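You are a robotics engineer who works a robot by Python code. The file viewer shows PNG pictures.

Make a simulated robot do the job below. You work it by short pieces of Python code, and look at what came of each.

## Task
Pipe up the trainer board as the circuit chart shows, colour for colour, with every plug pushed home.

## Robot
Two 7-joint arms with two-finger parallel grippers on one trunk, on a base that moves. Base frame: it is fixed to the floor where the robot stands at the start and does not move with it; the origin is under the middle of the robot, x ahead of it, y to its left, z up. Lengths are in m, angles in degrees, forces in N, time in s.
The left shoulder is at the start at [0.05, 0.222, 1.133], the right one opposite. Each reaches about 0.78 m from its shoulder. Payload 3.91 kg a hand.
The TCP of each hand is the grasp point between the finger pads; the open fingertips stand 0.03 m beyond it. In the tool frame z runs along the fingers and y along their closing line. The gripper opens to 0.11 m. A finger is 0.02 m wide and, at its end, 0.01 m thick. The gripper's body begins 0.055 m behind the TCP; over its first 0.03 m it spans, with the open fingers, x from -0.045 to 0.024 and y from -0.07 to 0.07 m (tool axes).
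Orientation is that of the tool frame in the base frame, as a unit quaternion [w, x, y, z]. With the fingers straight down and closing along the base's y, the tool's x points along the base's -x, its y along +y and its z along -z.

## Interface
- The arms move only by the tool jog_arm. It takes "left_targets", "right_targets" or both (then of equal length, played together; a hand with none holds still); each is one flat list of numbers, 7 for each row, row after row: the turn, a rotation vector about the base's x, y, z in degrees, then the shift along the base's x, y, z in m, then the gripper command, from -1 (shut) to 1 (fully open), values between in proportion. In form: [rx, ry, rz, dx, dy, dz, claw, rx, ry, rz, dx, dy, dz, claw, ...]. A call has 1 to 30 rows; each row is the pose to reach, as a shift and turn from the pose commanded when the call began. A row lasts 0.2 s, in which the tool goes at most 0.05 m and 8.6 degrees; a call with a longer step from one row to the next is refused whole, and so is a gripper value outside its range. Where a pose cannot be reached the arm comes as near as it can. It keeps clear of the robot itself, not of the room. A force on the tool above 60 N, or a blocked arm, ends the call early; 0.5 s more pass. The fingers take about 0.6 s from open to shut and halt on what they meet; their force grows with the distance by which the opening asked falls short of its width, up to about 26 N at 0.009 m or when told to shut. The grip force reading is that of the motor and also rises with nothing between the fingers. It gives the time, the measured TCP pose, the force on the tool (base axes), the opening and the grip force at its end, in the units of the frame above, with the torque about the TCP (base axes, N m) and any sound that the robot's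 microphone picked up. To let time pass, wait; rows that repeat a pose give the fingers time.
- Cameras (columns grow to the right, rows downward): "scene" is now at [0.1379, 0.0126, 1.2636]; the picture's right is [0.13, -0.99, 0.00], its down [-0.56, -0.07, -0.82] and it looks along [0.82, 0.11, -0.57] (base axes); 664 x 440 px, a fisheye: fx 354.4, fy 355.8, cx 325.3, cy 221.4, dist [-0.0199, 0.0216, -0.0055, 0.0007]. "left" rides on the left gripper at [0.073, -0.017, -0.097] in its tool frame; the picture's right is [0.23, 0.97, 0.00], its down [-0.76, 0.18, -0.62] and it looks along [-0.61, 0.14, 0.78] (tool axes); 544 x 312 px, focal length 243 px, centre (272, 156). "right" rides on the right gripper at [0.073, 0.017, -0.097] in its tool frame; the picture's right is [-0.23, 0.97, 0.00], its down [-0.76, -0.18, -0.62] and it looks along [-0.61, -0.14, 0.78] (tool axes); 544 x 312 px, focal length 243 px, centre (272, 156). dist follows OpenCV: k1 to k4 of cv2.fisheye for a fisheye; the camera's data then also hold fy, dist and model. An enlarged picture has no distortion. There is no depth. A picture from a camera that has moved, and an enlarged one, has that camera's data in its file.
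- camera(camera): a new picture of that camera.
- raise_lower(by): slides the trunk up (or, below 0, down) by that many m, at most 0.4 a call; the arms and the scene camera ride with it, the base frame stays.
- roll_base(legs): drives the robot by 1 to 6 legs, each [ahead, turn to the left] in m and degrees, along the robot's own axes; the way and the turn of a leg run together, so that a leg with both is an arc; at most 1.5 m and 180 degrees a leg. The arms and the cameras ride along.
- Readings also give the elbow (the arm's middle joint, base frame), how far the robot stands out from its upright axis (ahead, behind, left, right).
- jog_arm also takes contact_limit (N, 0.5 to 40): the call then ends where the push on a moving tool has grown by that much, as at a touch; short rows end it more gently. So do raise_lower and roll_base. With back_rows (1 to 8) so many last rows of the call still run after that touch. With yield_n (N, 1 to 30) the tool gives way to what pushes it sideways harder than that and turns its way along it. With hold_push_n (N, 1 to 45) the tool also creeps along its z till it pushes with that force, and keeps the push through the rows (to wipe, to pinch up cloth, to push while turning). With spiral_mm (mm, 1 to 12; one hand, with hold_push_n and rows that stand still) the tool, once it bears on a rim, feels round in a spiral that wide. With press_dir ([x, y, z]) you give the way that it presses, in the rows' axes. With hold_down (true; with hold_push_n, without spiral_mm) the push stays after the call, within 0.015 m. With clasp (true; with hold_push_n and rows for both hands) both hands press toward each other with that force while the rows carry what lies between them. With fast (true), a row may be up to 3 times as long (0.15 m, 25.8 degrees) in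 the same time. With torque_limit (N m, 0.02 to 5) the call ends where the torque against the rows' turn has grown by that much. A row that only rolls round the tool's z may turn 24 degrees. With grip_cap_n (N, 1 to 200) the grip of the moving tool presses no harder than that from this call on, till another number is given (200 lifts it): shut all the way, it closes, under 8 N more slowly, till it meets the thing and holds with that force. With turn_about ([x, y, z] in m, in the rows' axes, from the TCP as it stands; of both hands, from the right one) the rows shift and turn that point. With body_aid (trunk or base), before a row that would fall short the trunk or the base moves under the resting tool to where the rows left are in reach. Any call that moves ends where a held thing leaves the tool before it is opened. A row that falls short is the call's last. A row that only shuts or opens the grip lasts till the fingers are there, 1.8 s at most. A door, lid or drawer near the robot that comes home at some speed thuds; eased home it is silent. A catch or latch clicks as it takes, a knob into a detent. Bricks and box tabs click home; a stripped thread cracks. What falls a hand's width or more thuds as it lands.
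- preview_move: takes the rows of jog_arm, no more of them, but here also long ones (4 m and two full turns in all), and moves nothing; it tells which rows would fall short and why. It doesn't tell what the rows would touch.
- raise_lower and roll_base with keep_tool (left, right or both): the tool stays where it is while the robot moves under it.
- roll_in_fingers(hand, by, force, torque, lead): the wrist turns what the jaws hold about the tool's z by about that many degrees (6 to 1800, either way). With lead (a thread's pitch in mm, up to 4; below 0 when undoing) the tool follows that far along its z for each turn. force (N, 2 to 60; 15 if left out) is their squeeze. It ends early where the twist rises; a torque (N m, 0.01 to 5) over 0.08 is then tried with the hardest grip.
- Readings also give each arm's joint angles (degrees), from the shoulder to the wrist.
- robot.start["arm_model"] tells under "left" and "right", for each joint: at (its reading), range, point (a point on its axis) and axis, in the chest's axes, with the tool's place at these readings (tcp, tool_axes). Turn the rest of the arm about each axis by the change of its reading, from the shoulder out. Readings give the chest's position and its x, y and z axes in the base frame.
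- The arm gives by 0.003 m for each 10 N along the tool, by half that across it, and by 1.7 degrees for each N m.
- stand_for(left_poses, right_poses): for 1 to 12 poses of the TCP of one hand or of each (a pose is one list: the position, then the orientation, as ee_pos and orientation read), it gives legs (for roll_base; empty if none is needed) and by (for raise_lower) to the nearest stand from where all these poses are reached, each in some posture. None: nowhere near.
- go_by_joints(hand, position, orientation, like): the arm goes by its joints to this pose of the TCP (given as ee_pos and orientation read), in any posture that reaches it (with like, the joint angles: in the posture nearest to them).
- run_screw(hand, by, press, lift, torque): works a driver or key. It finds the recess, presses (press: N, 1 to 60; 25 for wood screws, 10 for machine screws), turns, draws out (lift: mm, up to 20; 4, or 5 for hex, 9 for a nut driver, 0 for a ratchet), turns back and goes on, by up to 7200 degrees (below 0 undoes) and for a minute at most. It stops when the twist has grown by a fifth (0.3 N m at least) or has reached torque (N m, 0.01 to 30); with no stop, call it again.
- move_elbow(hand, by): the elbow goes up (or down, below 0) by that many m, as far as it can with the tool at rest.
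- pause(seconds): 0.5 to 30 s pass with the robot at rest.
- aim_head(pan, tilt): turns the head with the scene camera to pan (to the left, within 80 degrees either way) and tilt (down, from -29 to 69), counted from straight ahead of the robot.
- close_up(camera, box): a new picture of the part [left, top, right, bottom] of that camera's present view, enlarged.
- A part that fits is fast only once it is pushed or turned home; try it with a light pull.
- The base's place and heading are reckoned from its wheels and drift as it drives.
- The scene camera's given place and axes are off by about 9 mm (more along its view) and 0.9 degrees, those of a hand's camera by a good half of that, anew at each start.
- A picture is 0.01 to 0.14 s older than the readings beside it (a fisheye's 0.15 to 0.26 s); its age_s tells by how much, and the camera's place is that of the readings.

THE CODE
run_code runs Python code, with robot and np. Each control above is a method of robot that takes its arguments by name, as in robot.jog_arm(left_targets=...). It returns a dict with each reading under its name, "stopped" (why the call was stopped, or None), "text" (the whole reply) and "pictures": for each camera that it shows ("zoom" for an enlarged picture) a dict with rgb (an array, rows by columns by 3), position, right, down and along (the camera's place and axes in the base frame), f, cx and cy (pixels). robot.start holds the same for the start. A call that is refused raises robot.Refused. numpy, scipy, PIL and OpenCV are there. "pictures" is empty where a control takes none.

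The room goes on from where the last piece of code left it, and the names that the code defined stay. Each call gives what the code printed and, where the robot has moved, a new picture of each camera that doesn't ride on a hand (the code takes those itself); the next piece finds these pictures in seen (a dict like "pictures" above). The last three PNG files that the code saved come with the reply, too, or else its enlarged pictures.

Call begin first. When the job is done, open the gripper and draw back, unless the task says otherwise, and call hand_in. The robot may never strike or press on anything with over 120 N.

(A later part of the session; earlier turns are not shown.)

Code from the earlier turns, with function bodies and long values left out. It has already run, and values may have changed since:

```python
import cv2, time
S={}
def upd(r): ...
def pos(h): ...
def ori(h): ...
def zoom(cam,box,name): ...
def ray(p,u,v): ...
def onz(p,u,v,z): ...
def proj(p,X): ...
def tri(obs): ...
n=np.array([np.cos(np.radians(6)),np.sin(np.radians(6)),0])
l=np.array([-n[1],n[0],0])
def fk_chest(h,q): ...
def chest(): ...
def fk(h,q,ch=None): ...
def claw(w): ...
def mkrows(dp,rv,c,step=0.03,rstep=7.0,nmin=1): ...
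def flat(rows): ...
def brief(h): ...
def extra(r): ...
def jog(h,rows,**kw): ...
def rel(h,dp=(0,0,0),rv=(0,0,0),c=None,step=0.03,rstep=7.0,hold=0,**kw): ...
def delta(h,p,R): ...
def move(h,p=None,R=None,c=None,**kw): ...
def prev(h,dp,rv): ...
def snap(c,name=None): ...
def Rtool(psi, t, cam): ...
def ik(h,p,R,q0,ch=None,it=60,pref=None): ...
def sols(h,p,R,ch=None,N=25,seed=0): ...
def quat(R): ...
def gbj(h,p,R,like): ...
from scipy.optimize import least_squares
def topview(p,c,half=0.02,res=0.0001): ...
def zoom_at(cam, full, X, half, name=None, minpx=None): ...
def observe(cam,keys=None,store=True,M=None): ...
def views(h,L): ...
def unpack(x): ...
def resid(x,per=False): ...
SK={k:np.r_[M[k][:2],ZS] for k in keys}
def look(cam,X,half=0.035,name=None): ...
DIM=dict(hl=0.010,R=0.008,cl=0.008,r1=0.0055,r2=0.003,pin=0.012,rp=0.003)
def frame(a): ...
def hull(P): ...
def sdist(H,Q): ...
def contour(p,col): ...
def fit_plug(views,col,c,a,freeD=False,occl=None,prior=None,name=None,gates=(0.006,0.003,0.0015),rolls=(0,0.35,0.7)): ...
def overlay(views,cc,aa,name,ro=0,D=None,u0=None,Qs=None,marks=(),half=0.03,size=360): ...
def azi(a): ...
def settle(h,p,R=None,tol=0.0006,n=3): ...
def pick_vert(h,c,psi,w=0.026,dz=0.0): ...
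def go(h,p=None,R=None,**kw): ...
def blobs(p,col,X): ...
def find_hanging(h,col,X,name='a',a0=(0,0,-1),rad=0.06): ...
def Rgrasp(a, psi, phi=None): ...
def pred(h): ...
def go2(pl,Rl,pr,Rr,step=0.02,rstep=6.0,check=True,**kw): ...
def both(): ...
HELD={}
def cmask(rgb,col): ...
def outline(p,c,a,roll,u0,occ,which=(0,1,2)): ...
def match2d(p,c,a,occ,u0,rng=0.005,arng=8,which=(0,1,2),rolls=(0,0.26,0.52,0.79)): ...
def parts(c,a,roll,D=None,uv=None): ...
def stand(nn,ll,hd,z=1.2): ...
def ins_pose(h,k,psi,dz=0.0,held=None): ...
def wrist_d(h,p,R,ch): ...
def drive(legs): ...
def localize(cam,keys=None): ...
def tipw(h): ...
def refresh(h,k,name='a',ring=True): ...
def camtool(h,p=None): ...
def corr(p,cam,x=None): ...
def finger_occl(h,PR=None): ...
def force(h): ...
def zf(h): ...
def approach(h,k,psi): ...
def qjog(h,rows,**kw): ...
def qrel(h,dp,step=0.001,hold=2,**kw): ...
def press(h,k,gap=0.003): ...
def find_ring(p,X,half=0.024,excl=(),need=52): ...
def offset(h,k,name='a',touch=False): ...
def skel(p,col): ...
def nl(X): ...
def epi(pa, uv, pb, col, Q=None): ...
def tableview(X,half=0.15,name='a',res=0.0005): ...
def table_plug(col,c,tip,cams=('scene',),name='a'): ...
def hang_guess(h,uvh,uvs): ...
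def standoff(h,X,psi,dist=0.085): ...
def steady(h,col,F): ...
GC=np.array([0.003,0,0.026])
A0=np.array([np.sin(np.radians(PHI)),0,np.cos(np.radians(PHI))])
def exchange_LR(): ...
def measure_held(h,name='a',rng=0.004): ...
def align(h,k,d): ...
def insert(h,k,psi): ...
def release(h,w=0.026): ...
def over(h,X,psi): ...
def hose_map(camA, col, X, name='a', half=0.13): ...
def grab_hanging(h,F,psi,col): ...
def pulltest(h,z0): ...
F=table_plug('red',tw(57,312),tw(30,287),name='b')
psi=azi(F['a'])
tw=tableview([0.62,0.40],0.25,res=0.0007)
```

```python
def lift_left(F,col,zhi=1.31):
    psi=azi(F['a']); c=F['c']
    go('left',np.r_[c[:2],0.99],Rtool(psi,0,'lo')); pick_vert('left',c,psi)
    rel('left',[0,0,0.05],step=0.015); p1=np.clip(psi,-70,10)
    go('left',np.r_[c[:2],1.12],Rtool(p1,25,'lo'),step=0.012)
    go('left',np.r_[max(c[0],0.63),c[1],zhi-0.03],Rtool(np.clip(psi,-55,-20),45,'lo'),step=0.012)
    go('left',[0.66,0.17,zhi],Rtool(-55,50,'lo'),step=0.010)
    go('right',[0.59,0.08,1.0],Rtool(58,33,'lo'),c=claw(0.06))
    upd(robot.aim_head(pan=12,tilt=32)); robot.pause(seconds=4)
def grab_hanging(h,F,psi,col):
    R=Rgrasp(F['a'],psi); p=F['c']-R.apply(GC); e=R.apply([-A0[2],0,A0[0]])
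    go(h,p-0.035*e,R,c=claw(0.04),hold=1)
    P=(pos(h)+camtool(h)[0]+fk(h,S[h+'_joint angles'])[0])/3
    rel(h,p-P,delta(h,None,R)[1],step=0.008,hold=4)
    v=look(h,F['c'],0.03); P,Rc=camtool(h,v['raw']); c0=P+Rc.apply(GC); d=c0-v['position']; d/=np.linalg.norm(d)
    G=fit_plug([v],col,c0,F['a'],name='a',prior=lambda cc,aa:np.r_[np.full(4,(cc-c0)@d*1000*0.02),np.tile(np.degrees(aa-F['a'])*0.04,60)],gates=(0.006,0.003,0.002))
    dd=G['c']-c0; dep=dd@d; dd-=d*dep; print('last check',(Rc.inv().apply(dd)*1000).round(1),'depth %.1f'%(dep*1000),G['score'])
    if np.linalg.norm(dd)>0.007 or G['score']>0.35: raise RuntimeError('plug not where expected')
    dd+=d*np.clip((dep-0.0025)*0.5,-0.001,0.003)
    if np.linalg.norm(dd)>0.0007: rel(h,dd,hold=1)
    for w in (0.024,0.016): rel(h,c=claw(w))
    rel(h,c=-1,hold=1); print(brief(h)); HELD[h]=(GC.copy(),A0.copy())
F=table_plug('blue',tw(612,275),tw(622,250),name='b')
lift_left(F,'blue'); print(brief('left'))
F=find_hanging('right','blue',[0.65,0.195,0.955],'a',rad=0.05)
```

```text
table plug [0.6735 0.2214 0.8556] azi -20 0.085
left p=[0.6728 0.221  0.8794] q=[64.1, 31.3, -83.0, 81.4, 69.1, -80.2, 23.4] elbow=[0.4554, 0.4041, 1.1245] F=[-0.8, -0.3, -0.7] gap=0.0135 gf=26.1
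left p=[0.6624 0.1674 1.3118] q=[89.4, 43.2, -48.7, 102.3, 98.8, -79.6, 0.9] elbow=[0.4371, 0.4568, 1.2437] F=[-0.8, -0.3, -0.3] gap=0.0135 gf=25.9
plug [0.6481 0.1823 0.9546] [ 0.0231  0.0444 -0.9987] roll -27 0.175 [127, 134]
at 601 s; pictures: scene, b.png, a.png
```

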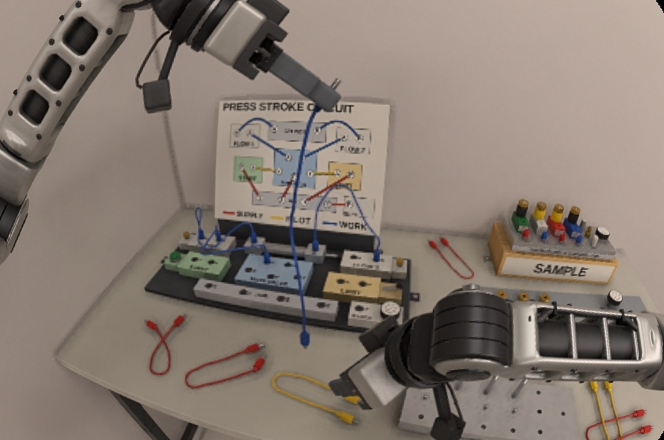

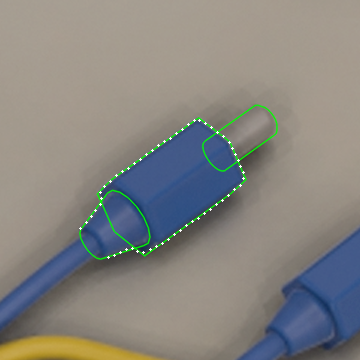

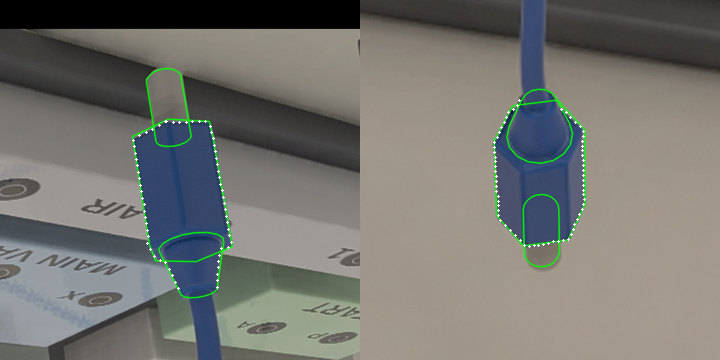

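```python
def swap_minus(col,dz=0.0):
    go2([0.65,0.30,1.2],Rtool(-55,45,'lo'),[0.64,0.12,1.06],Rtool(62,20,'lo'))
    go2([0.65,0.28,1.08+dz],Rtool(-55,50,'lo'),[0.64,0.12,1.26],Rtool(65,15,'lo'))
    rel('left',c=claw(0.05),hold=2)
    go('left',[0.59,0.33,1.06+dz],Rtool(-50,40,'lo'))
    go('left',[0.575,0.275,0.99+dz],Rtool(-50,33,'lo'),c=claw(0.06)); robot.pause(seconds=5)
    F=find_hanging('left',col,[0.65,0.18,0.968+dz],'b',rad=0.06); return steady('left',col,F)
F=steady('right','blue',F); grab_hanging('right',F,58,'blue')
F=swap_minus('blue')
```

```text
plug [0.6481 0.1823 0.9546] [ 0.0224  0.0451 -0.9987] roll -27 0.172 [127, 134]
last check [ 0.3 -2.3 -0.2] depth 2.8 0.105
right p=[0.642  0.1708 0.9759] q=[68.4, 12.2, -85.3, 96.2, 49.2, -61.7, 35.8] elbow=[0.5616, -0.2146, 1.1265] F=[0.1, -0.8, -0.6] gap=0.0118 gf=26.2
plug [0.6535 0.173  0.9602] [ 0.2934  0.4617 -0.8371] roll -44 0.15 [112, 219]
plug [0.6535 0.173  0.9602] [ 0.2894  0.4595 -0.8397] roll 8 0.166 [112, 111]
at 622 s; pictures: scene, b.png, a.png
```

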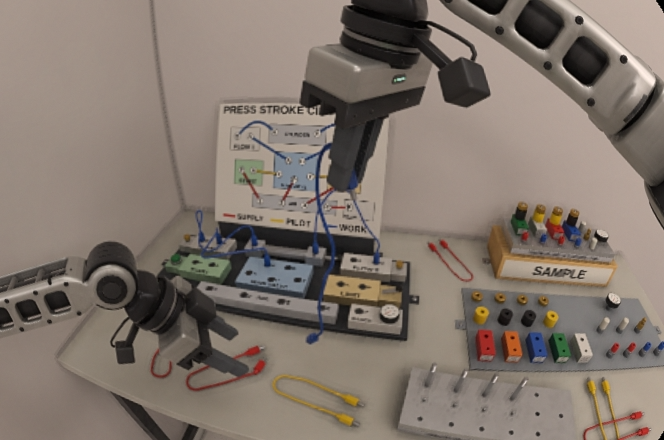

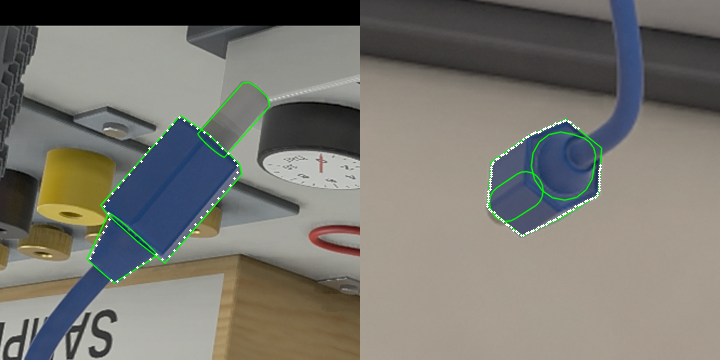

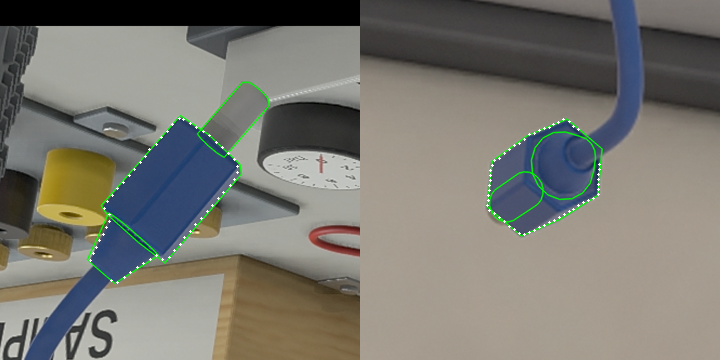

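```python
def second_grab(F,col,psi):
    R=Rgrasp(F['a'],psi); e=R.apply([-A0[2],0,A0[0]])
    go('left',F['c']-R.apply(GC)-0.08*e,R); F=steady('left',col,F)
    grab_hanging('left',F,psi,col)
def measure_both(sep=0.22):
    go2([0.65,0.15+sep*0.45,1.15],Rtool(-45,30,'lo'),[0.64,0.15-sep*0.4,1.25],Rtool(62,22,'lo'))
    go2([0.65,0.15+sep/2,1.345],Rtool(-40,40,'lo'),[0.65,0.15-sep/2,1.28],Rtool(62,30,'lo')); both()
    measure_held('left','b'); measure_held('right','c')
second_grab(F,'blue',-28); measure_both()
```

```text
plug [0.6533 0.1728 0.9606] [ 0.3003  0.4619 -0.8345] roll 4 0.172 [130, 111]
last check [ 1.  -0.1  0.6] depth 2.9 0.116
left p=[0.6364 0.169  0.9792] q=[41.3, 33.5, -68.4, 123.7, 4.7, -92.3, 26.1] elbow=[0.3948, 0.4088, 1.0541] F=[-0.3, -0.8, -0.3] gap=0.0121 gf=26.2
left p=[0.6509 0.2609 1.3444] q=[91.2, 44.5, -38.8, 96.7, 92.7, -102.1, 7.1] elbow=[0.4279, 0.4642, 1.2619] F=[-0.1, -0.4, 0.3] gap=0.0121 gf=26.3 el_l 0.417
right p=[0.6492 0.0384 1.2809] q=[97.3, 25.8, -59.1, 99.0, 92.4, -94.3, 19.1] elbow=[0.5636, -0.2815, 1.2872] F=[-0.8, -0.5, -0.2] gap=0.0118 gf=26.5
left c [0.0049 0.0005 0.0243] phi 37.7 side 0.2 tip [0.0184 0.0006 0.0418] miss 0.0003 scores 0.63 0.58
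right c [ 0.0038 -0.0004  0.0241] phi 36.2 side -0.0 tip [ 0.0168 -0.0005  0.0419] miss 0.0007 scores 0.49 0.62
at 634 s; pictures: scene, a.png, b.png, c.png
```

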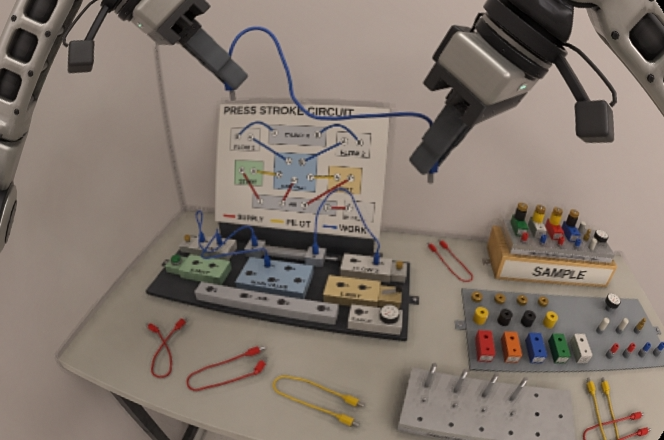

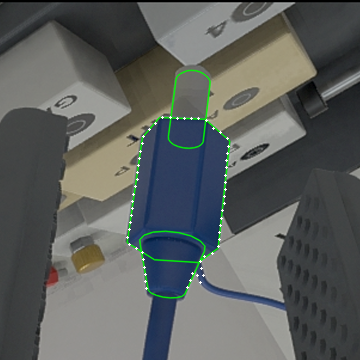

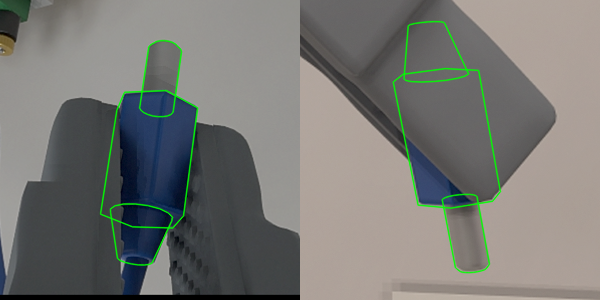

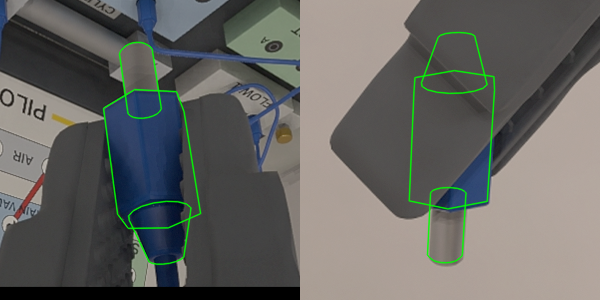

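```python
def to_board(kl,psl,kr,psr,legs,back=0.06):
    go2([0.68,0.245,1.17],Rtool(-20,20,'lo'),[0.68,0.04,1.17],Rtool(30,20,'lo'))
    go2([0.68,0.22,1.11],Rtool(-15,33,'lo'),[0.68,0.05,1.11],Rtool(28,33,'lo'))
    drive(legs); upd(robot.aim_head(pan=15-(S['robot x, y, heading'][2]-6)*0.6,tilt=45)); upd(robot.raise_lower(by=1.19-S['chest position'][2]))
    localize('scene',['A1','A2','A3','A4','GP','SP','SA','MX','MP','LP','LA'])
    print('reach',wrist_d('right',*ins_pose('right',kr,psr,-0.012),chest()).round(3),wrist_d('left',*ins_pose('left',kl,psl,-0.012),chest()).round(3))
def ev(psi): return np.array([np.cos(np.radians(psi)),np.sin(np.radians(psi)),0])
to_board('MB',-10,'F2A',28,[[0.15,0]])
pl,Rl=ins_pose('left','MB',-10,0.07); pr,Rr=ins_pose('right','F2A',28,0.07)
go2(pl-0.02*ev(-10),Rl,pr-0.07*ev(28),Rr); both(); snap('left','a'); snap('right','b');
```

```text
base None [] n 0.363 l -0.000 hd 0.3 z 1.2401
localize scene 11 shift [-0.0053  0.0095] rot 0.92 max res 0.80
reach 0.521 0.393
left p=[0.8451 0.3186 0.9998] q=[56.1, 58.0, -56.2, 113.4, 55.1, -68.9, 35.0] elbow=[0.5098, 0.519, 1.1035] F=[-0.5, -0.4, 0.7] gap=0.012 gf=25.8 el_l 0.463
right p=[0.8754 0.1439 1.0001] q=[79.2, 11.6, -83.6, 90.9, 48.8, -74.8, 59.7] elbow=[0.7303, -0.1902, 1.136] F=[-0.6, -0.3, 0.5] gap=0.0118 gf=26.2
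at 644 s; pictures: scene, a.png, b.png
```

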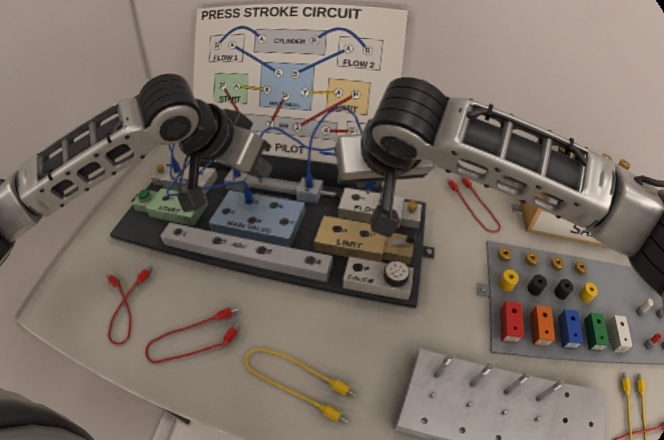

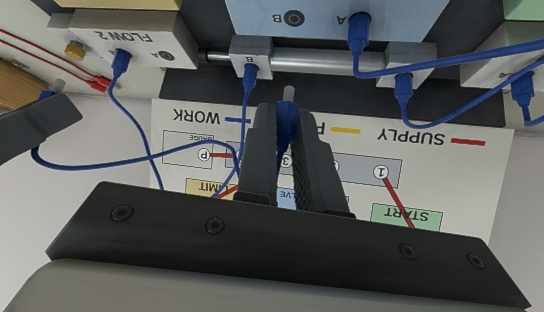

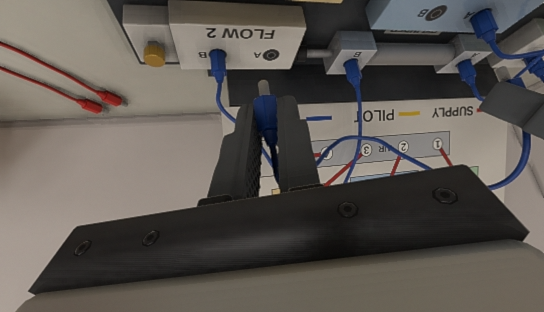

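```python
ok=insert('left','MB',-10)
if ok:
    release('left'); go('left',pos('left')+[-0.03,0.04,0.05]); both()
```

```text
pin shift [-0.1 -0.  -0. ] ang -0.0 score 0.54 ring [-0.6  0.   0. ] r 0.00789 n 72 -> off [  0.1   1.6 -15.9] axis [ 0.004 -0.004 -1.   ]
pin shift [0.1 0.  0.1] ang -0.0 score 0.46 ring [-4.7  1.   0. ] r 0.00787 n 72 -> off [ 0.2 -0.5 -7.9] axis [ 0.004 -0.006 -1.   ]
0.0:[0, 1, 0] 1.3:[0, 1, 1] 2.9:[1, 4, 4] 5.2:[-1, 3, 4] 6.4:[0, 4, 8] 6.9:[0, 2, 8] 8.2:[-1, 2, 11] 12.0:[1, 1, 10] SNAP 12.3:[1, 1, 12] 12.4:[-2, 2, 17]
pull 11.8:[1, -2, -2] 11.8:[2, -3, -7]
MB held True
left p=[0.7531 0.3733 1.0522] q=[51.0, 83.8, -46.3, 130.1, 71.3, -63.0, 32.4] elbow=[0.3983, 0.557, 1.1698] F=[1.1, 0.0, -0.2] gap=0.0263 gf=0.1 el_l 0.512
right p=[0.875  0.1444 1.0012] q=[79.2, 11.6, -83.6, 90.9, 48.7, -74.8, 59.7] elbow=[0.7303, -0.1902, 1.136] F=[0.0, -0.1, -1.2] gap=0.0118 gf=26.3
at 674 s; pictures: scene, a.png, b.png
```

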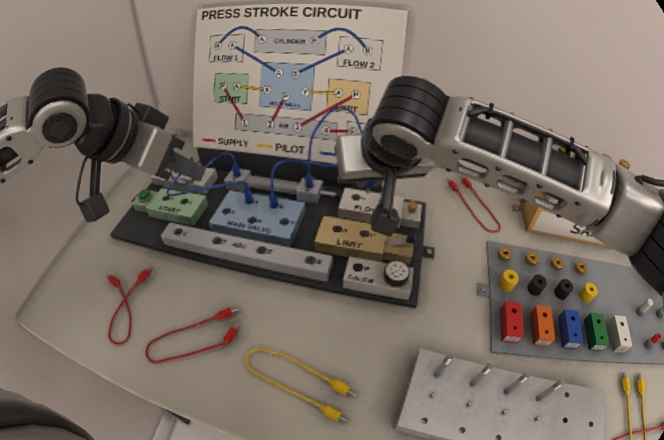

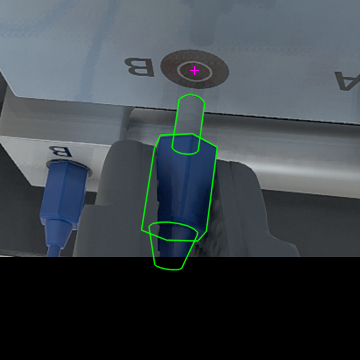

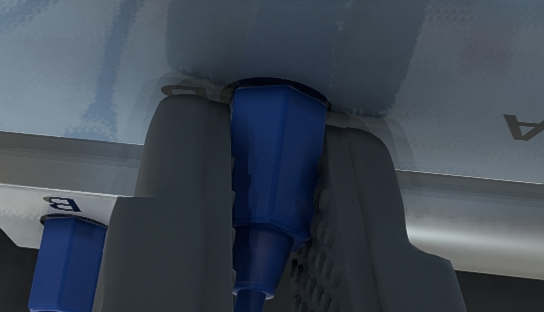

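```python
p,R=ins_pose('right','F2A',20,0.035); go('right',p-0.06*ev(20),R,step=0.012)
ok=insert('right','F2A',20)
if ok:
    release('right'); go('right',pos('right')+[-0.04,-0.06,0.06]); both()
    look('scene',SK['MY']+[0.0,0.0,0.03],0.2,'c')
```

```text
pin shift [-0.1 -0.1 -0.1] ang -0.4 score 0.57 ring [0.7 0.3 0. ] r 0.00806 n 72 -> off [  0.1  -0.1 -15.9] axis [-0.001 -0.    -1.   ]
pin shift [ 0.2 -0.   0.1] ang -0.4 score 0.44 ring [-1.5 -0.5  0. ] r 0.00802 n 65 -> off [ 0.8 -1.  -7.6] axis [-0.002 -0.001 -1.   ]
2.2:[0, 0, 0] 2.8:[-3, -2, 2] 4.9:[-1, -2, 4] 7.0:[-3, 0, 5] 6.8:[-1, -2, 8] 7.2:[-1, -2, 10] 10.4:[0, -1, 9] SNAP 11.9:[-1, -1, 10] 12.0:[-1, -2, 15] 12.2:[0, -2, 17]
pull 11.6:[2, 2, -1] 11.4:[-1, 2, -3]
F2A held True
left p=[0.7519 0.3727 1.0523] q=[50.9, 83.8, -46.4, 130.1, 71.0, -62.9, 32.5] elbow=[0.3991, 0.5569, 1.1696] F=[0.9, 0.5, 0.0] gap=0.0263 gf=0.0 el_l 0.512
right p=[0.8143 0.092  1.063 ] q=[82.7, 18.7, -77.6, 111.5, 51.7, -92.4, 73.6] elbow=[0.7277, -0.2273, 1.157] F=[-0.1, -0.3, -0.1] gap=0.0258 gf=0.0
at 706 s; pictures: scene, a.png, b.png, c.png
```

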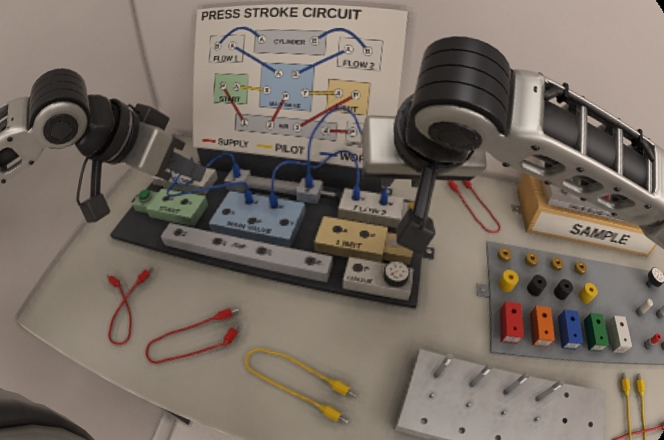

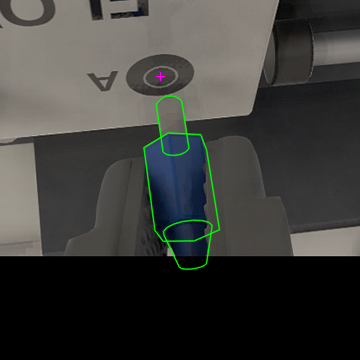

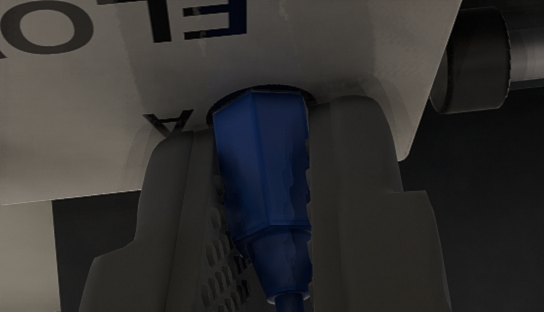

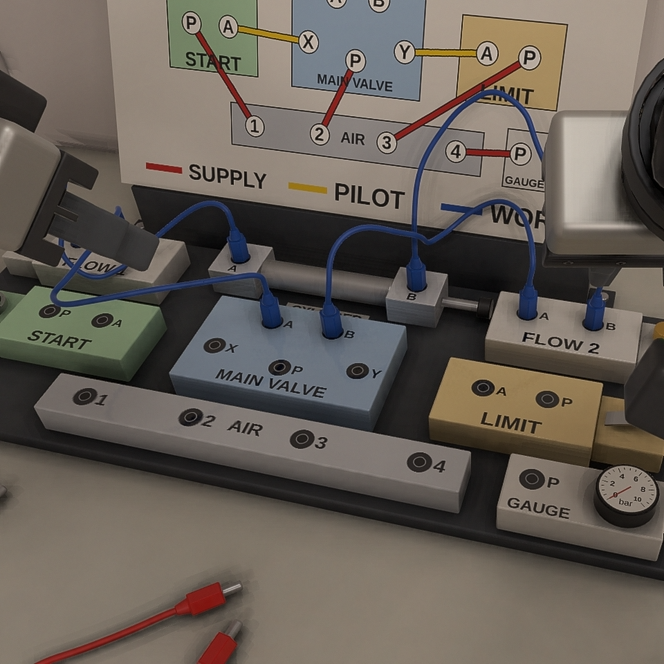

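```python
def back_off(legs):
    upd(robot.raise_lower(by=1.235-S['chest position'][2])); drive(legs)
go('left',pos('left')+[0.03,-0.04,0.04])
back_off([[-0.155,0]]); go('right',[0.60,-0.12,1.13],Rtool(35,30,'lo'))
upd(robot.aim_head(pan=12,tilt=52)); robot.pause(seconds=0.5)
tw=tableview([0.62,0.15],0.12,res=0.0006)
```

```text
base None [] n 0.209 l -0.009 hd 0.4 z 1.2314
at 714 s; pictures: scene, a.png
```

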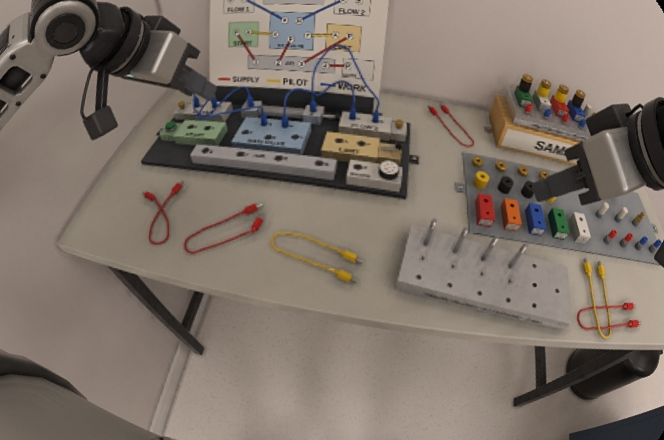

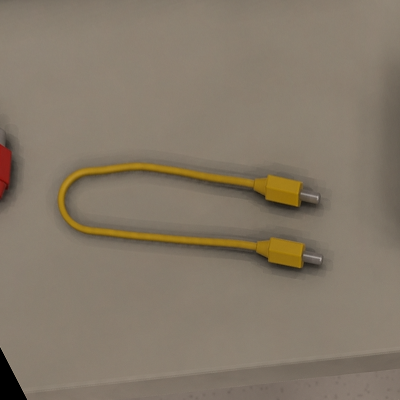

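```python
F=table_plug('yellow',tw(285,191),tw(319,198),name='b')
lift_left(F,'yellow',1.27); print(brief('left'))
F=find_hanging('right','yellow',[0.65,0.19,0.965],'a',rad=0.05)
```

```text
table plug [0.6252 0.0997 0.8556] azi -102 0.093
left p=[0.6253 0.101  0.8796] q=[61.8, 19.1, -83.6, 89.0, 63.5, -86.2, -39.6] elbow=[0.4782, 0.3476, 1.0965] F=[-0.1, 0.0, 0.0] gap=0.0138 gf=26.3
left p=[0.6592 0.1698 1.2683] q=[75.4, 39.2, -36.0, 107.2, 89.8, -85.7, 1.0] elbow=[0.4451, 0.4448, 1.1824] F=[-0.4, -0.6, 0.1] gap=0.0138 gf=26.4
plug [0.6404 0.1741 0.976 ] [-0.0962 -0.1416 -0.9852] roll -7 0.255 [130, 153]
at 740 s; pictures: scene, b.png, a.png
```

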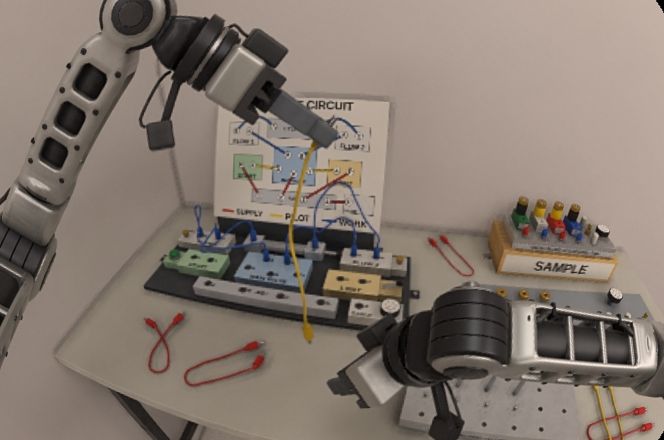

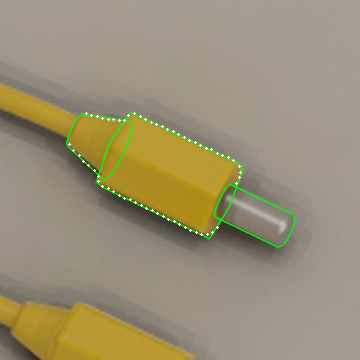

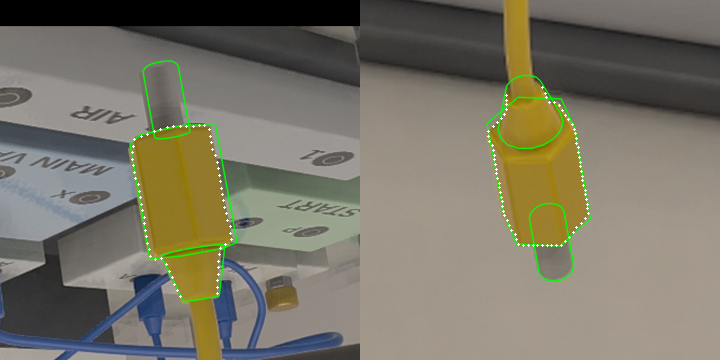

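```python
def swap_short(col):
    go2([0.655,0.27,1.20],Rtool(-55,48,'lo'),[0.64,0.125,1.07],Rtool(62,20,'lo'))
    go2([0.65,0.255,1.15],Rtool(-55,50,'lo'),[0.64,0.12,1.24],Rtool(65,15,'lo'))
    rel('left',c=claw(0.05),hold=2)
    go('left',[0.60,0.33,1.13],Rtool(-50,42,'lo'))
    go('left',[0.575,0.275,1.025],Rtool(-50,33,'lo'),c=claw(0.06)); robot.pause(seconds=5)
    F=find_hanging('left',col,[0.65,0.175,1.0],'b',rad=0.06); return steady('left',col,F)
F=steady('right','yellow',F); grab_hanging('right',F,58,'yellow')
F=swap_short('yellow')
```

```text
plug [0.6406 0.1742 0.9758] [-0.1086 -0.1531 -0.9822] roll -8 0.259 [130, 153]
last check [-0.8  1.9 -0.1] depth 11.0 0.091
right p=[0.6384 0.1698 1.0025] q=[74.1, 5.6, -81.6, 88.7, 63.7, -76.7, 30.4] elbow=[0.5703, -0.1761, 1.1531] F=[0.5, -0.5, 0.3] gap=0.013 gf=25.7
plug [0.6494 0.1879 1.0034] [ 0.1464  0.4113 -0.8997] roll -16 0.275 [127, 122]
plug [0.6494 0.1879 1.0035] [ 0.1531  0.4087 -0.8997] roll 40 0.273 [126, 119]
at 761 s; pictures: scene, b.png, a.png
```

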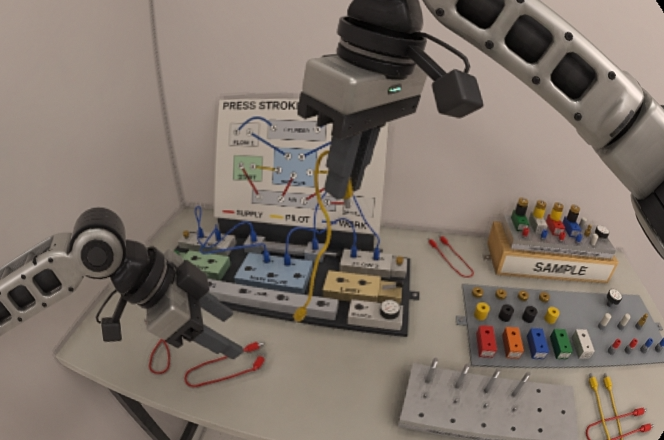

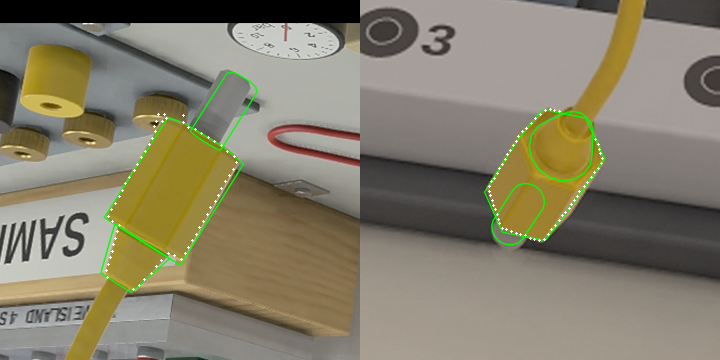

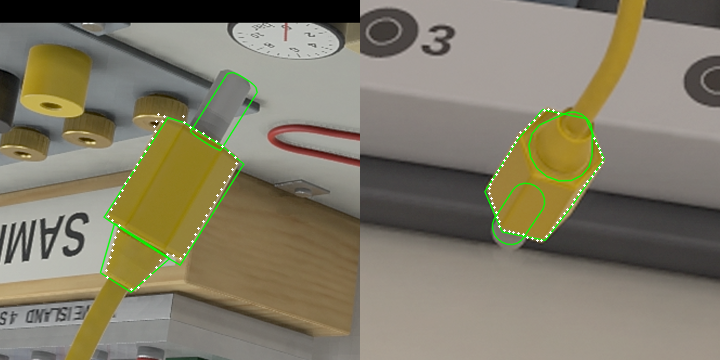

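```python
def grab_hanging(h,F,psi,col):
    R=Rgrasp(F['a'],psi); p=F['c']-R.apply(GC); e=R.apply([-A0[2],0,A0[0]])
    go(h,p-0.035*e,R,c=claw(0.04),hold=1)
    P=(pos(h)+camtool(h)[0]+fk(h,S[h+'_joint angles'])[0])/3
    rel(h,p-P,delta(h,None,R)[1],step=0.008,hold=4)
    v=look(h,F['c'],0.03); P,Rc=camtool(h,v['raw']); c0=P+Rc.apply(GC); d=c0-v['position']; d/=np.linalg.norm(d)
    G=fit_plug([v],col,c0,F['a'],name='a',prior=lambda cc,aa:np.r_[np.full(4,(cc-c0)@d*1000*0.02),np.tile(np.degrees(aa-F['a'])*0.04,60)],gates=(0.006,0.003,0.002))
    dd=G['c']-c0; dep=dd@d; dd-=d*dep; print('last check',(Rc.inv().apply(dd)*1000).round(1),'depth %.1f'%(dep*1000),G['score'])
    if np.linalg.norm(dd)>0.007 or G['score']>0.35: raise RuntimeError('plug not where expected')
    if np.linalg.norm(dd)>0.0007: rel(h,dd,hold=1)
    for w in (0.024,0.016): rel(h,c=claw(w))
    rel(h,c=-1,hold=1); print(brief(h)); HELD[h]=(GC.copy(),A0.copy())
second_grab(F,'yellow',-22); measure_both(0.18)
```

```text
plug [0.6533 0.1891 1.001 ] [-0.1397  0.4404 -0.8869] roll 35 0.264 [127, 116]
plug [0.6517 0.1891 1.0019] [ 0.1097  0.3927 -0.9131] roll 45 0.325 [127, 122]
plug [0.6535 0.1891 1.0009] [-0.1396  0.4382 -0.888 ] roll 34 0.269 [128, 116]
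plug [0.6536 0.1892 1.0008] [-0.1638  0.4412 -0.8823] roll 34 0.272 [127, 112]
last check [-6.6 -5.7 -2.9] depth -0.2 0.42
Traceback (most recent call last):
  File "code103", line 14, in <module>
    second_grab(F,'yellow',-22); measure_both(0.18)
    ~~~~~~~~~~~^^^^^^^^^^^^^^^^
  File "code96", line 5, in second_grab
    grab_hanging('left',F,psi,col)
    ~~~~~~~~~~~~^^^^^^^^^^^^^^^^^^
  File "code103", line 10, in grab_hanging
    if np.linalg.norm(dd)>0.007 or G['score']>0.35: raise RuntimeError('plug not where expected')
                                                    ^^^^^^^^^^^^^^^^^^^^^^^^^^^^^^^^^^^^^^^^^^^^^
RuntimeError: plug not where expected
at 769 s; pictures: scene, a.png
```

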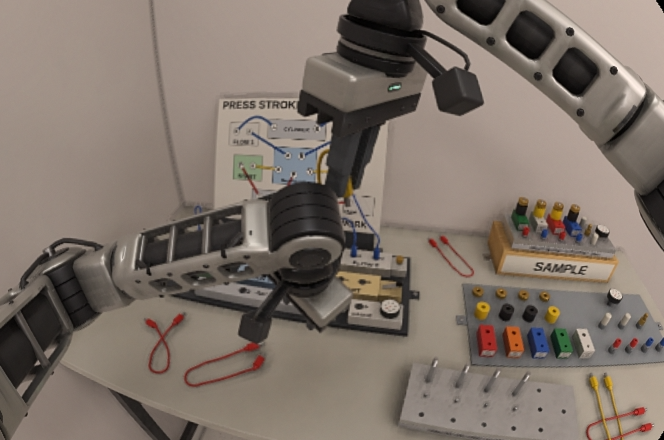

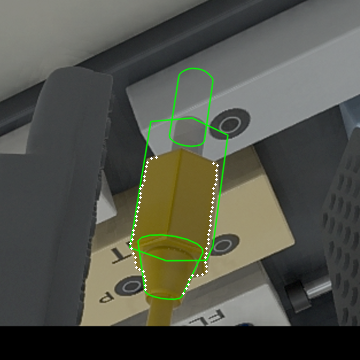

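```python
R=ori('left'); e=R.apply([-A0[2],0,A0[0]]); rel('left',-0.075*e,step=0.01); 
go('left',[0.565,0.25,1.03],Rtool(-40,33,'lo'),c=claw(0.06)); robot.pause(seconds=3)
for cam in ['left','right','scene']:
    try:
        v=look(cam,SK['LA']+[-0.02,-0.02,0],0.03); u,w=proj(v,SK['LA']+[-0.012,-0.02,0])[0].astype(int); u2,w2=proj(v,SK['LA']+[-0.044,-0.02,-0.01])[0].astype(int); print(cam,v['rgb'][w,u],v['rgb'][min(w2,v['rgb'].shape[0]-1),u2])
    except Exception as ex: print(cam,ex)
v=look('left',[0.65,0.188,1.003],0.03,'a'); u,w=proj(v,[0.65,0.188,1.003])[0].astype(int); print(v['rgb'][w,u-50:u+50:7].tolist())
v=look('scene',[0.65,0.188,1.003],0.03,'b'); u,w=proj(v,[0.65,0.188,1.003])[0].astype(int); print(v['rgb'][w,u-50:u+50:7].tolist())
```

```text
left [141 130  95] [54 48 33]
right [135 116  78] [19 19 18]
scene [162 135  91] [51 40 26]
[[113, 91, 18], [114, 93, 20], [112, 90, 6], [110, 89, 19], [112, 90, 20], [111, 90, 20], [111, 90, 20], [111, 92, 21], [111, 90, 14], [115, 97, 42], [116, 98, 44], [125, 126, 117], [127, 129, 118], [128, 128, 119], [137, 130, 121]]
[[15, 15, 15], [22, 21, 21], [35, 32, 31], [57, 53, 52], [74, 70, 68], [79, 74, 69], [125, 95, 31], [127, 96, 33], [126, 95, 32], [126, 95, 30], [149, 112, 14], [139, 105, 21], [128, 95, 20], [117, 87, 19], [119, 88, 10]]
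at 775 s; pictures: scene, a.png, b.png
```

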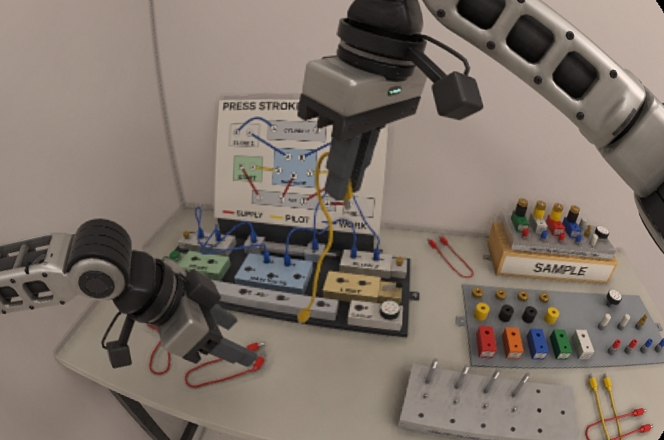

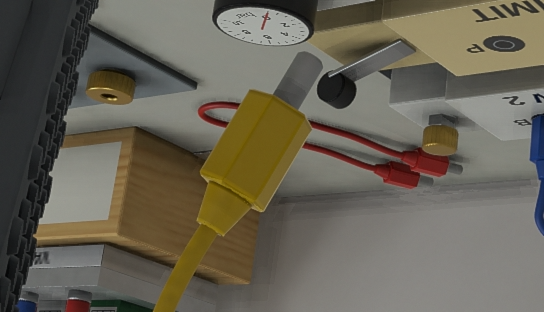

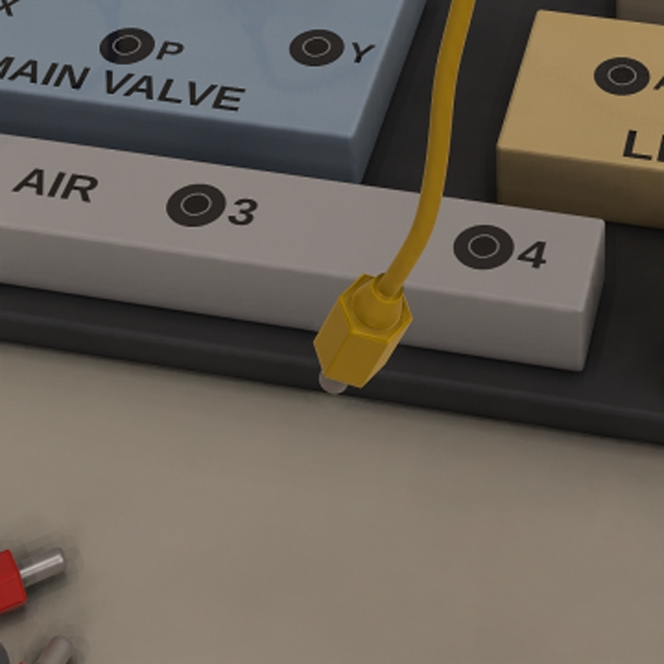

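```python
def cmask(rgb,col):
    f=cv2.GaussianBlur(rgb.astype(np.float32),(0,0),0.8); R,G,B=f[...,0]+4,f[...,1]+4,f[...,2]+4
    sc=rgb.shape[0]==rgb.shape[1]
    if col=='blue': m=(B>(1.13 if sc else 1.24)*G)&(B>1.1*R)
    elif col=='red': m=(R>(1.45 if sc else 1.35)*G)&(B>0.7*G)
    else: m=(R>(2.05 if sc else 1.85)*B)&(G>1.55*B)&(G>0.7*R)
    m=m.astype(np.uint8); return cv2.morphologyEx(m,cv2.MORPH_CLOSE,np.ones((3,3),np.uint8))
go('left',[0.585,0.275,1.025],Rtool(-55,33,'lo'))
F=find_hanging('left','yellow',[0.65,0.185,1.003],'b',a0=(0.15,0.41,-0.9),rad=0.04); F=steady('left','yellow',F)
```

```text
plug [0.6517 0.1831 1.0017] [ 0.2064  0.3809 -0.9013] roll 44 0.286 [125, 121]
plug [0.6518 0.1831 1.0018] [ 0.2062  0.3784 -0.9024] roll 44 0.282 [124, 121]
at 777 s; pictures: scene, b.png, a.png
```

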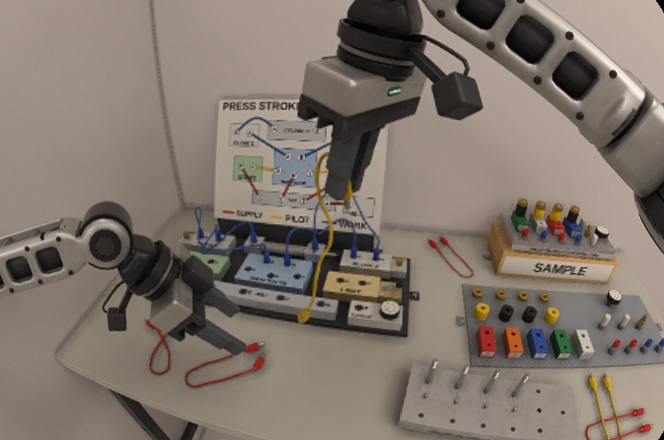

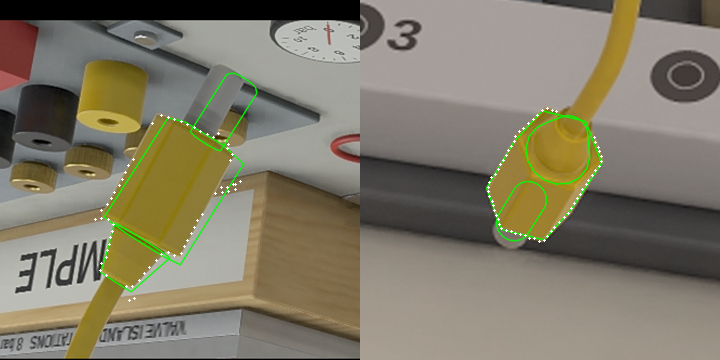

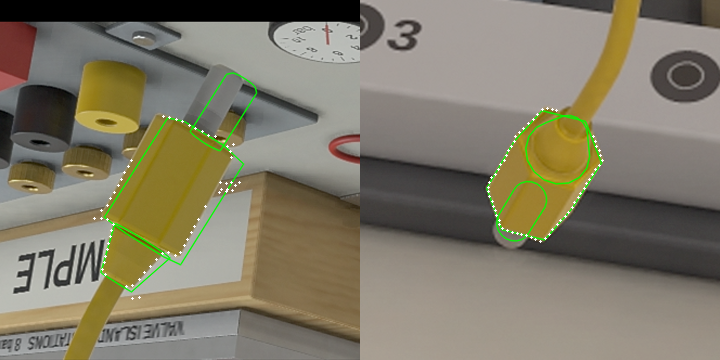

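```python
def fit_plug(views,col,c,a,occl=None,prior=None,name=None,gates=(0.006,0.003,0.0012),rolls=(0,0.35,0.7)):
    c=np.array(c,float); a=np.array(a,float)/np.linalg.norm(a); u0,v0,_=frame(a); D=DIM
    C=[contour(p,col) for p in views]; nrm=np.zeros(3)
    if len(views)==2: nrm=np.cross(c-views[0]['position'],c-views[1]['position']); nrm/=np.linalg.norm(nrm)
    def un(x):
        aa=a+x[3]*0.05*u0+x[4]*0.05*v0; return c+x[:3]/1000,aa/np.linalg.norm(aa),x[5]*0.3
    def vs(x): return [views[0]]+[dict(p,position=p['position']+nrm*x[6]/1000) for p in views[1:]]
    def sd(x,Qs):
        cc,aa,ro=un(x); b,co,pi=parts(cc,aa,ro,D,u0); out=[]
        for p,Q in zip(vs(x),Qs):
            sc=((cc-p['position'])@p['along'])/p['f']
            out.append(np.minimum(sdist(hull(proj(p,b)),Q),sdist(hull(proj(p,co)),Q))*sc if len(Q) else np.zeros(0))
        return out
    best=None
    for r0 in rolls:
        x=np.zeros(7); x[5]=r0/0.3
        for gate in gates:
            d=sd(x,[q for q,_ in C]); cc,aa,ro=un(x); b,co,pi=parts(cc,aa,ro,D,u0); Qs=[]
            for p,(Q,br),di in zip(vs(x),C,d):
                ok=np.abs(di)<gate
                if len(Q):
                    sc=((cc-p['position'])@p['along'])/p['f']
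                    if (p['position']-cc)@aa>0.008: ok&=sdist(hull(proj(p,pi)),Q)*sc>0.0005
                    hs=parts(cc-aa*(2*D['hl']+D['cl']+0.0003),aa,0,dict(D,R=0.0035),u0)[0]
                    ok&=sdist(hull(proj(p,hs)),Q)>0
                Q2=Q[ok]; Qs.append(Q2[::max(1,len(Q2)//110)])
            def res(x):
                r=np.concatenate(sd(x,Qs))*1000
                return np.r_[r,0.02*x,[] if prior is None else prior(*un(x)[:2])]
            x=least_squares(res,x,loss='cauchy',f_scale=max(0.2,gate*150),max_nfev=30).x
        r=np.concatenate(sd(x,Qs))*1000; score=np.mean(np.minimum(np.abs(r),0.6)) if len(r)>60 else 9
        if best is None or score<best[0]: best=(score,x,Qs)
    score,x,Qs=best; cc,aa,ro=un(x)
    if name: overlay(vs(x),cc,aa,name,ro,D,u0,Qs,size=300)
    return dict(c=cc,a=aa,roll=ro,score=round(score,3),n=[len(q) for q in Qs],miss=x[6])
F=find_hanging('left','yellow',F['c'],'b',a0=F['a'],rad=0.04)
def second_grab(F,col,psi):
    R=Rgrasp(F['a'],psi); e=R.apply([-A0[2],0,A0[0]])
    go('left',F['c']-R.apply(GC)-0.08*e,R); grab_hanging('left',F,psi,col)
second_grab(F,'yellow',-25)
```

```text
plug [0.6508 0.1824 1.001 ] [ 0.152   0.3802 -0.9124] roll 43 0.204 [126, 121]
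last check [3.1 3.5 1.2] depth 6.2 0.077
left p=[0.6352 0.1802 1.0226] q=[69.7, 39.6, -81.1, 126.2, 36.2, -92.3, 43.2] elbow=[0.4396, 0.4404, 1.1482] F=[0.9, 0.3, 0.4] gap=0.0119 gf=25.9
at 784 s; pictures: scene, b.png, a.png
```

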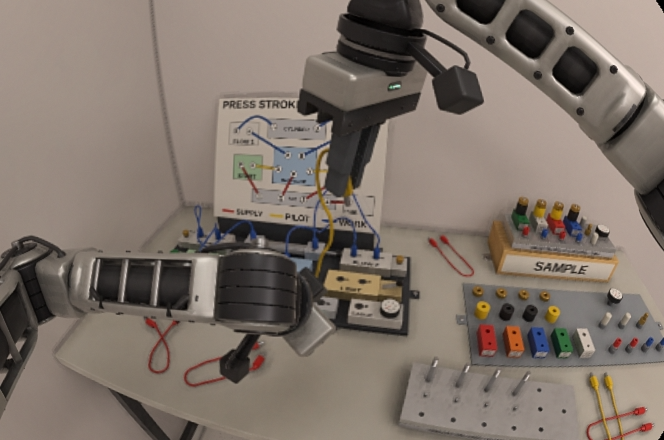

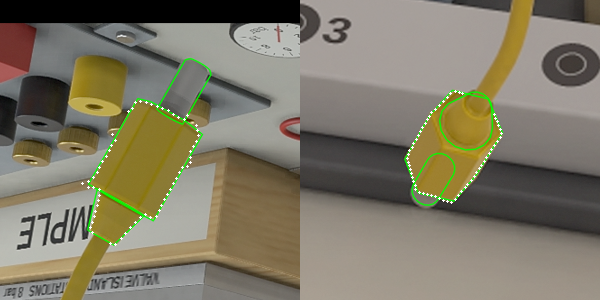

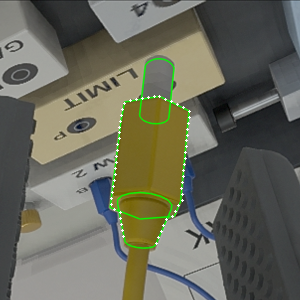

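```python
measure_both(0.18)
```

```text
left p=[0.6517 0.2386 1.3442] q=[100.3, 45.7, -50.8, 96.2, 97.6, -95.9, 9.8] elbow=[0.4219, 0.4655, 1.2844] F=[-0.3, 0.1, -0.2] gap=0.0119 gf=26.1 el_l 0.419
right p=[0.6485 0.0601 1.2804] q=[97.0, 20.6, -56.7, 95.6, 89.4, -96.5, 20.4] elbow=[0.5721, -0.2603, 1.2769] F=[-0.4, 0.0, -0.2] gap=0.0129 gf=26.0
left c [0.0012 0.0003 0.0268] phi 34.8 side 0.5 tip [0.0138 0.0005 0.0448] miss 0.0006 scores 0.64 0.56
right c [ 0.0024 -0.0001  0.0262] phi 28.5 side -0.7 tip [ 0.0129 -0.0004  0.0455] miss 0.0004 scores 0.61 0.63
at 788 s; pictures: scene, b.png, c.png
```

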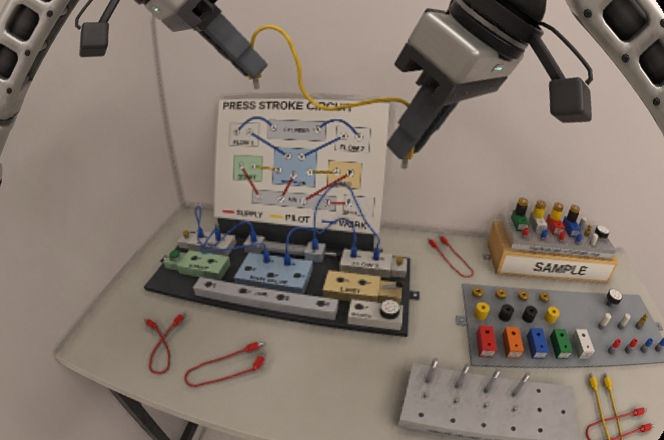

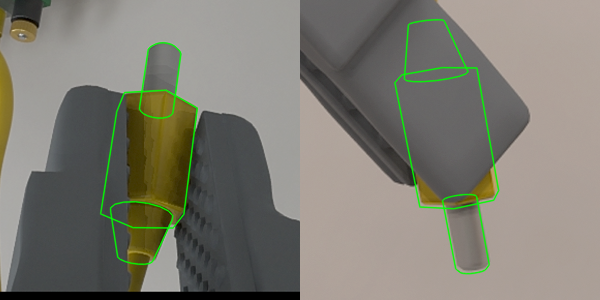

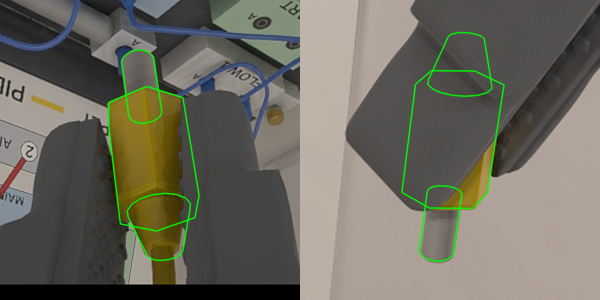

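```python
def to_board(kl,psl,kr,psr,legs,sep=0.16,y0=0.135):
    go2([0.68,y0+sep/2+0.01,1.17],Rtool(-25,22,'lo'),[0.68,y0-sep/2-0.01,1.17],Rtool(35,22,'lo'))
    go2([0.66,y0+sep/2,1.11],Rtool(-22,33,'lo'),[0.66,y0-sep/2,1.11],Rtool(35,33,'lo'))
    drive(legs); upd(robot.aim_head(pan=15-(S['robot x, y, heading'][2]-6)*0.6,tilt=47)); upd(robot.raise_lower(by=1.2-S['chest position'][2]))
    localize('scene',['A1','A2','A3','A4','GP','SP','SA','MX','MP','LP','LA'])
    print('reach',wrist_d('right',*ins_pose('right',kr,psr,-0.012),chest()).round(3),wrist_d('left',*ins_pose('left',kl,psl,-0.012),chest()).round(3))
to_board('SA',-10,'MX',50,[[0,13],[0.125,0]])
pl,Rl=ins_pose('left','SA',-10,0.07); pr,Rr=ins_pose('right','MX',50,0.08)
go2(pl-0.11*n,Rl,pr-0.09*n-0.05*l,Rr); both(); snap('left','a'); snap('right','b');
```

```text
base None [] n 0.326 l 0.024 hd 13.1 z 1.2308
localize scene 11 shift [-0.0062  0.0137] rot 1.29 max res 1.02
reach 0.566 0.481
left p=[0.7036 0.4759 0.9974] q=[65.0, 69.3, -69.1, 110.6, 74.1, -56.3, 12.8] elbow=[0.32, 0.5758, 1.1537] F=[0.1, -0.1, 0.0] gap=0.0118 gf=26.1 el_l 0.539
right p=[0.7407 0.3273 1.0117] q=[78.6, 1.4, -80.6, 85.1, 56.0, -79.4, 52.0] elbow=[0.7229, -0.0264, 1.1416] F=[-0.3, 0.1, 0.0] gap=0.0129 gf=26.0
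at 799 s; pictures: scene, a.png, b.png
```

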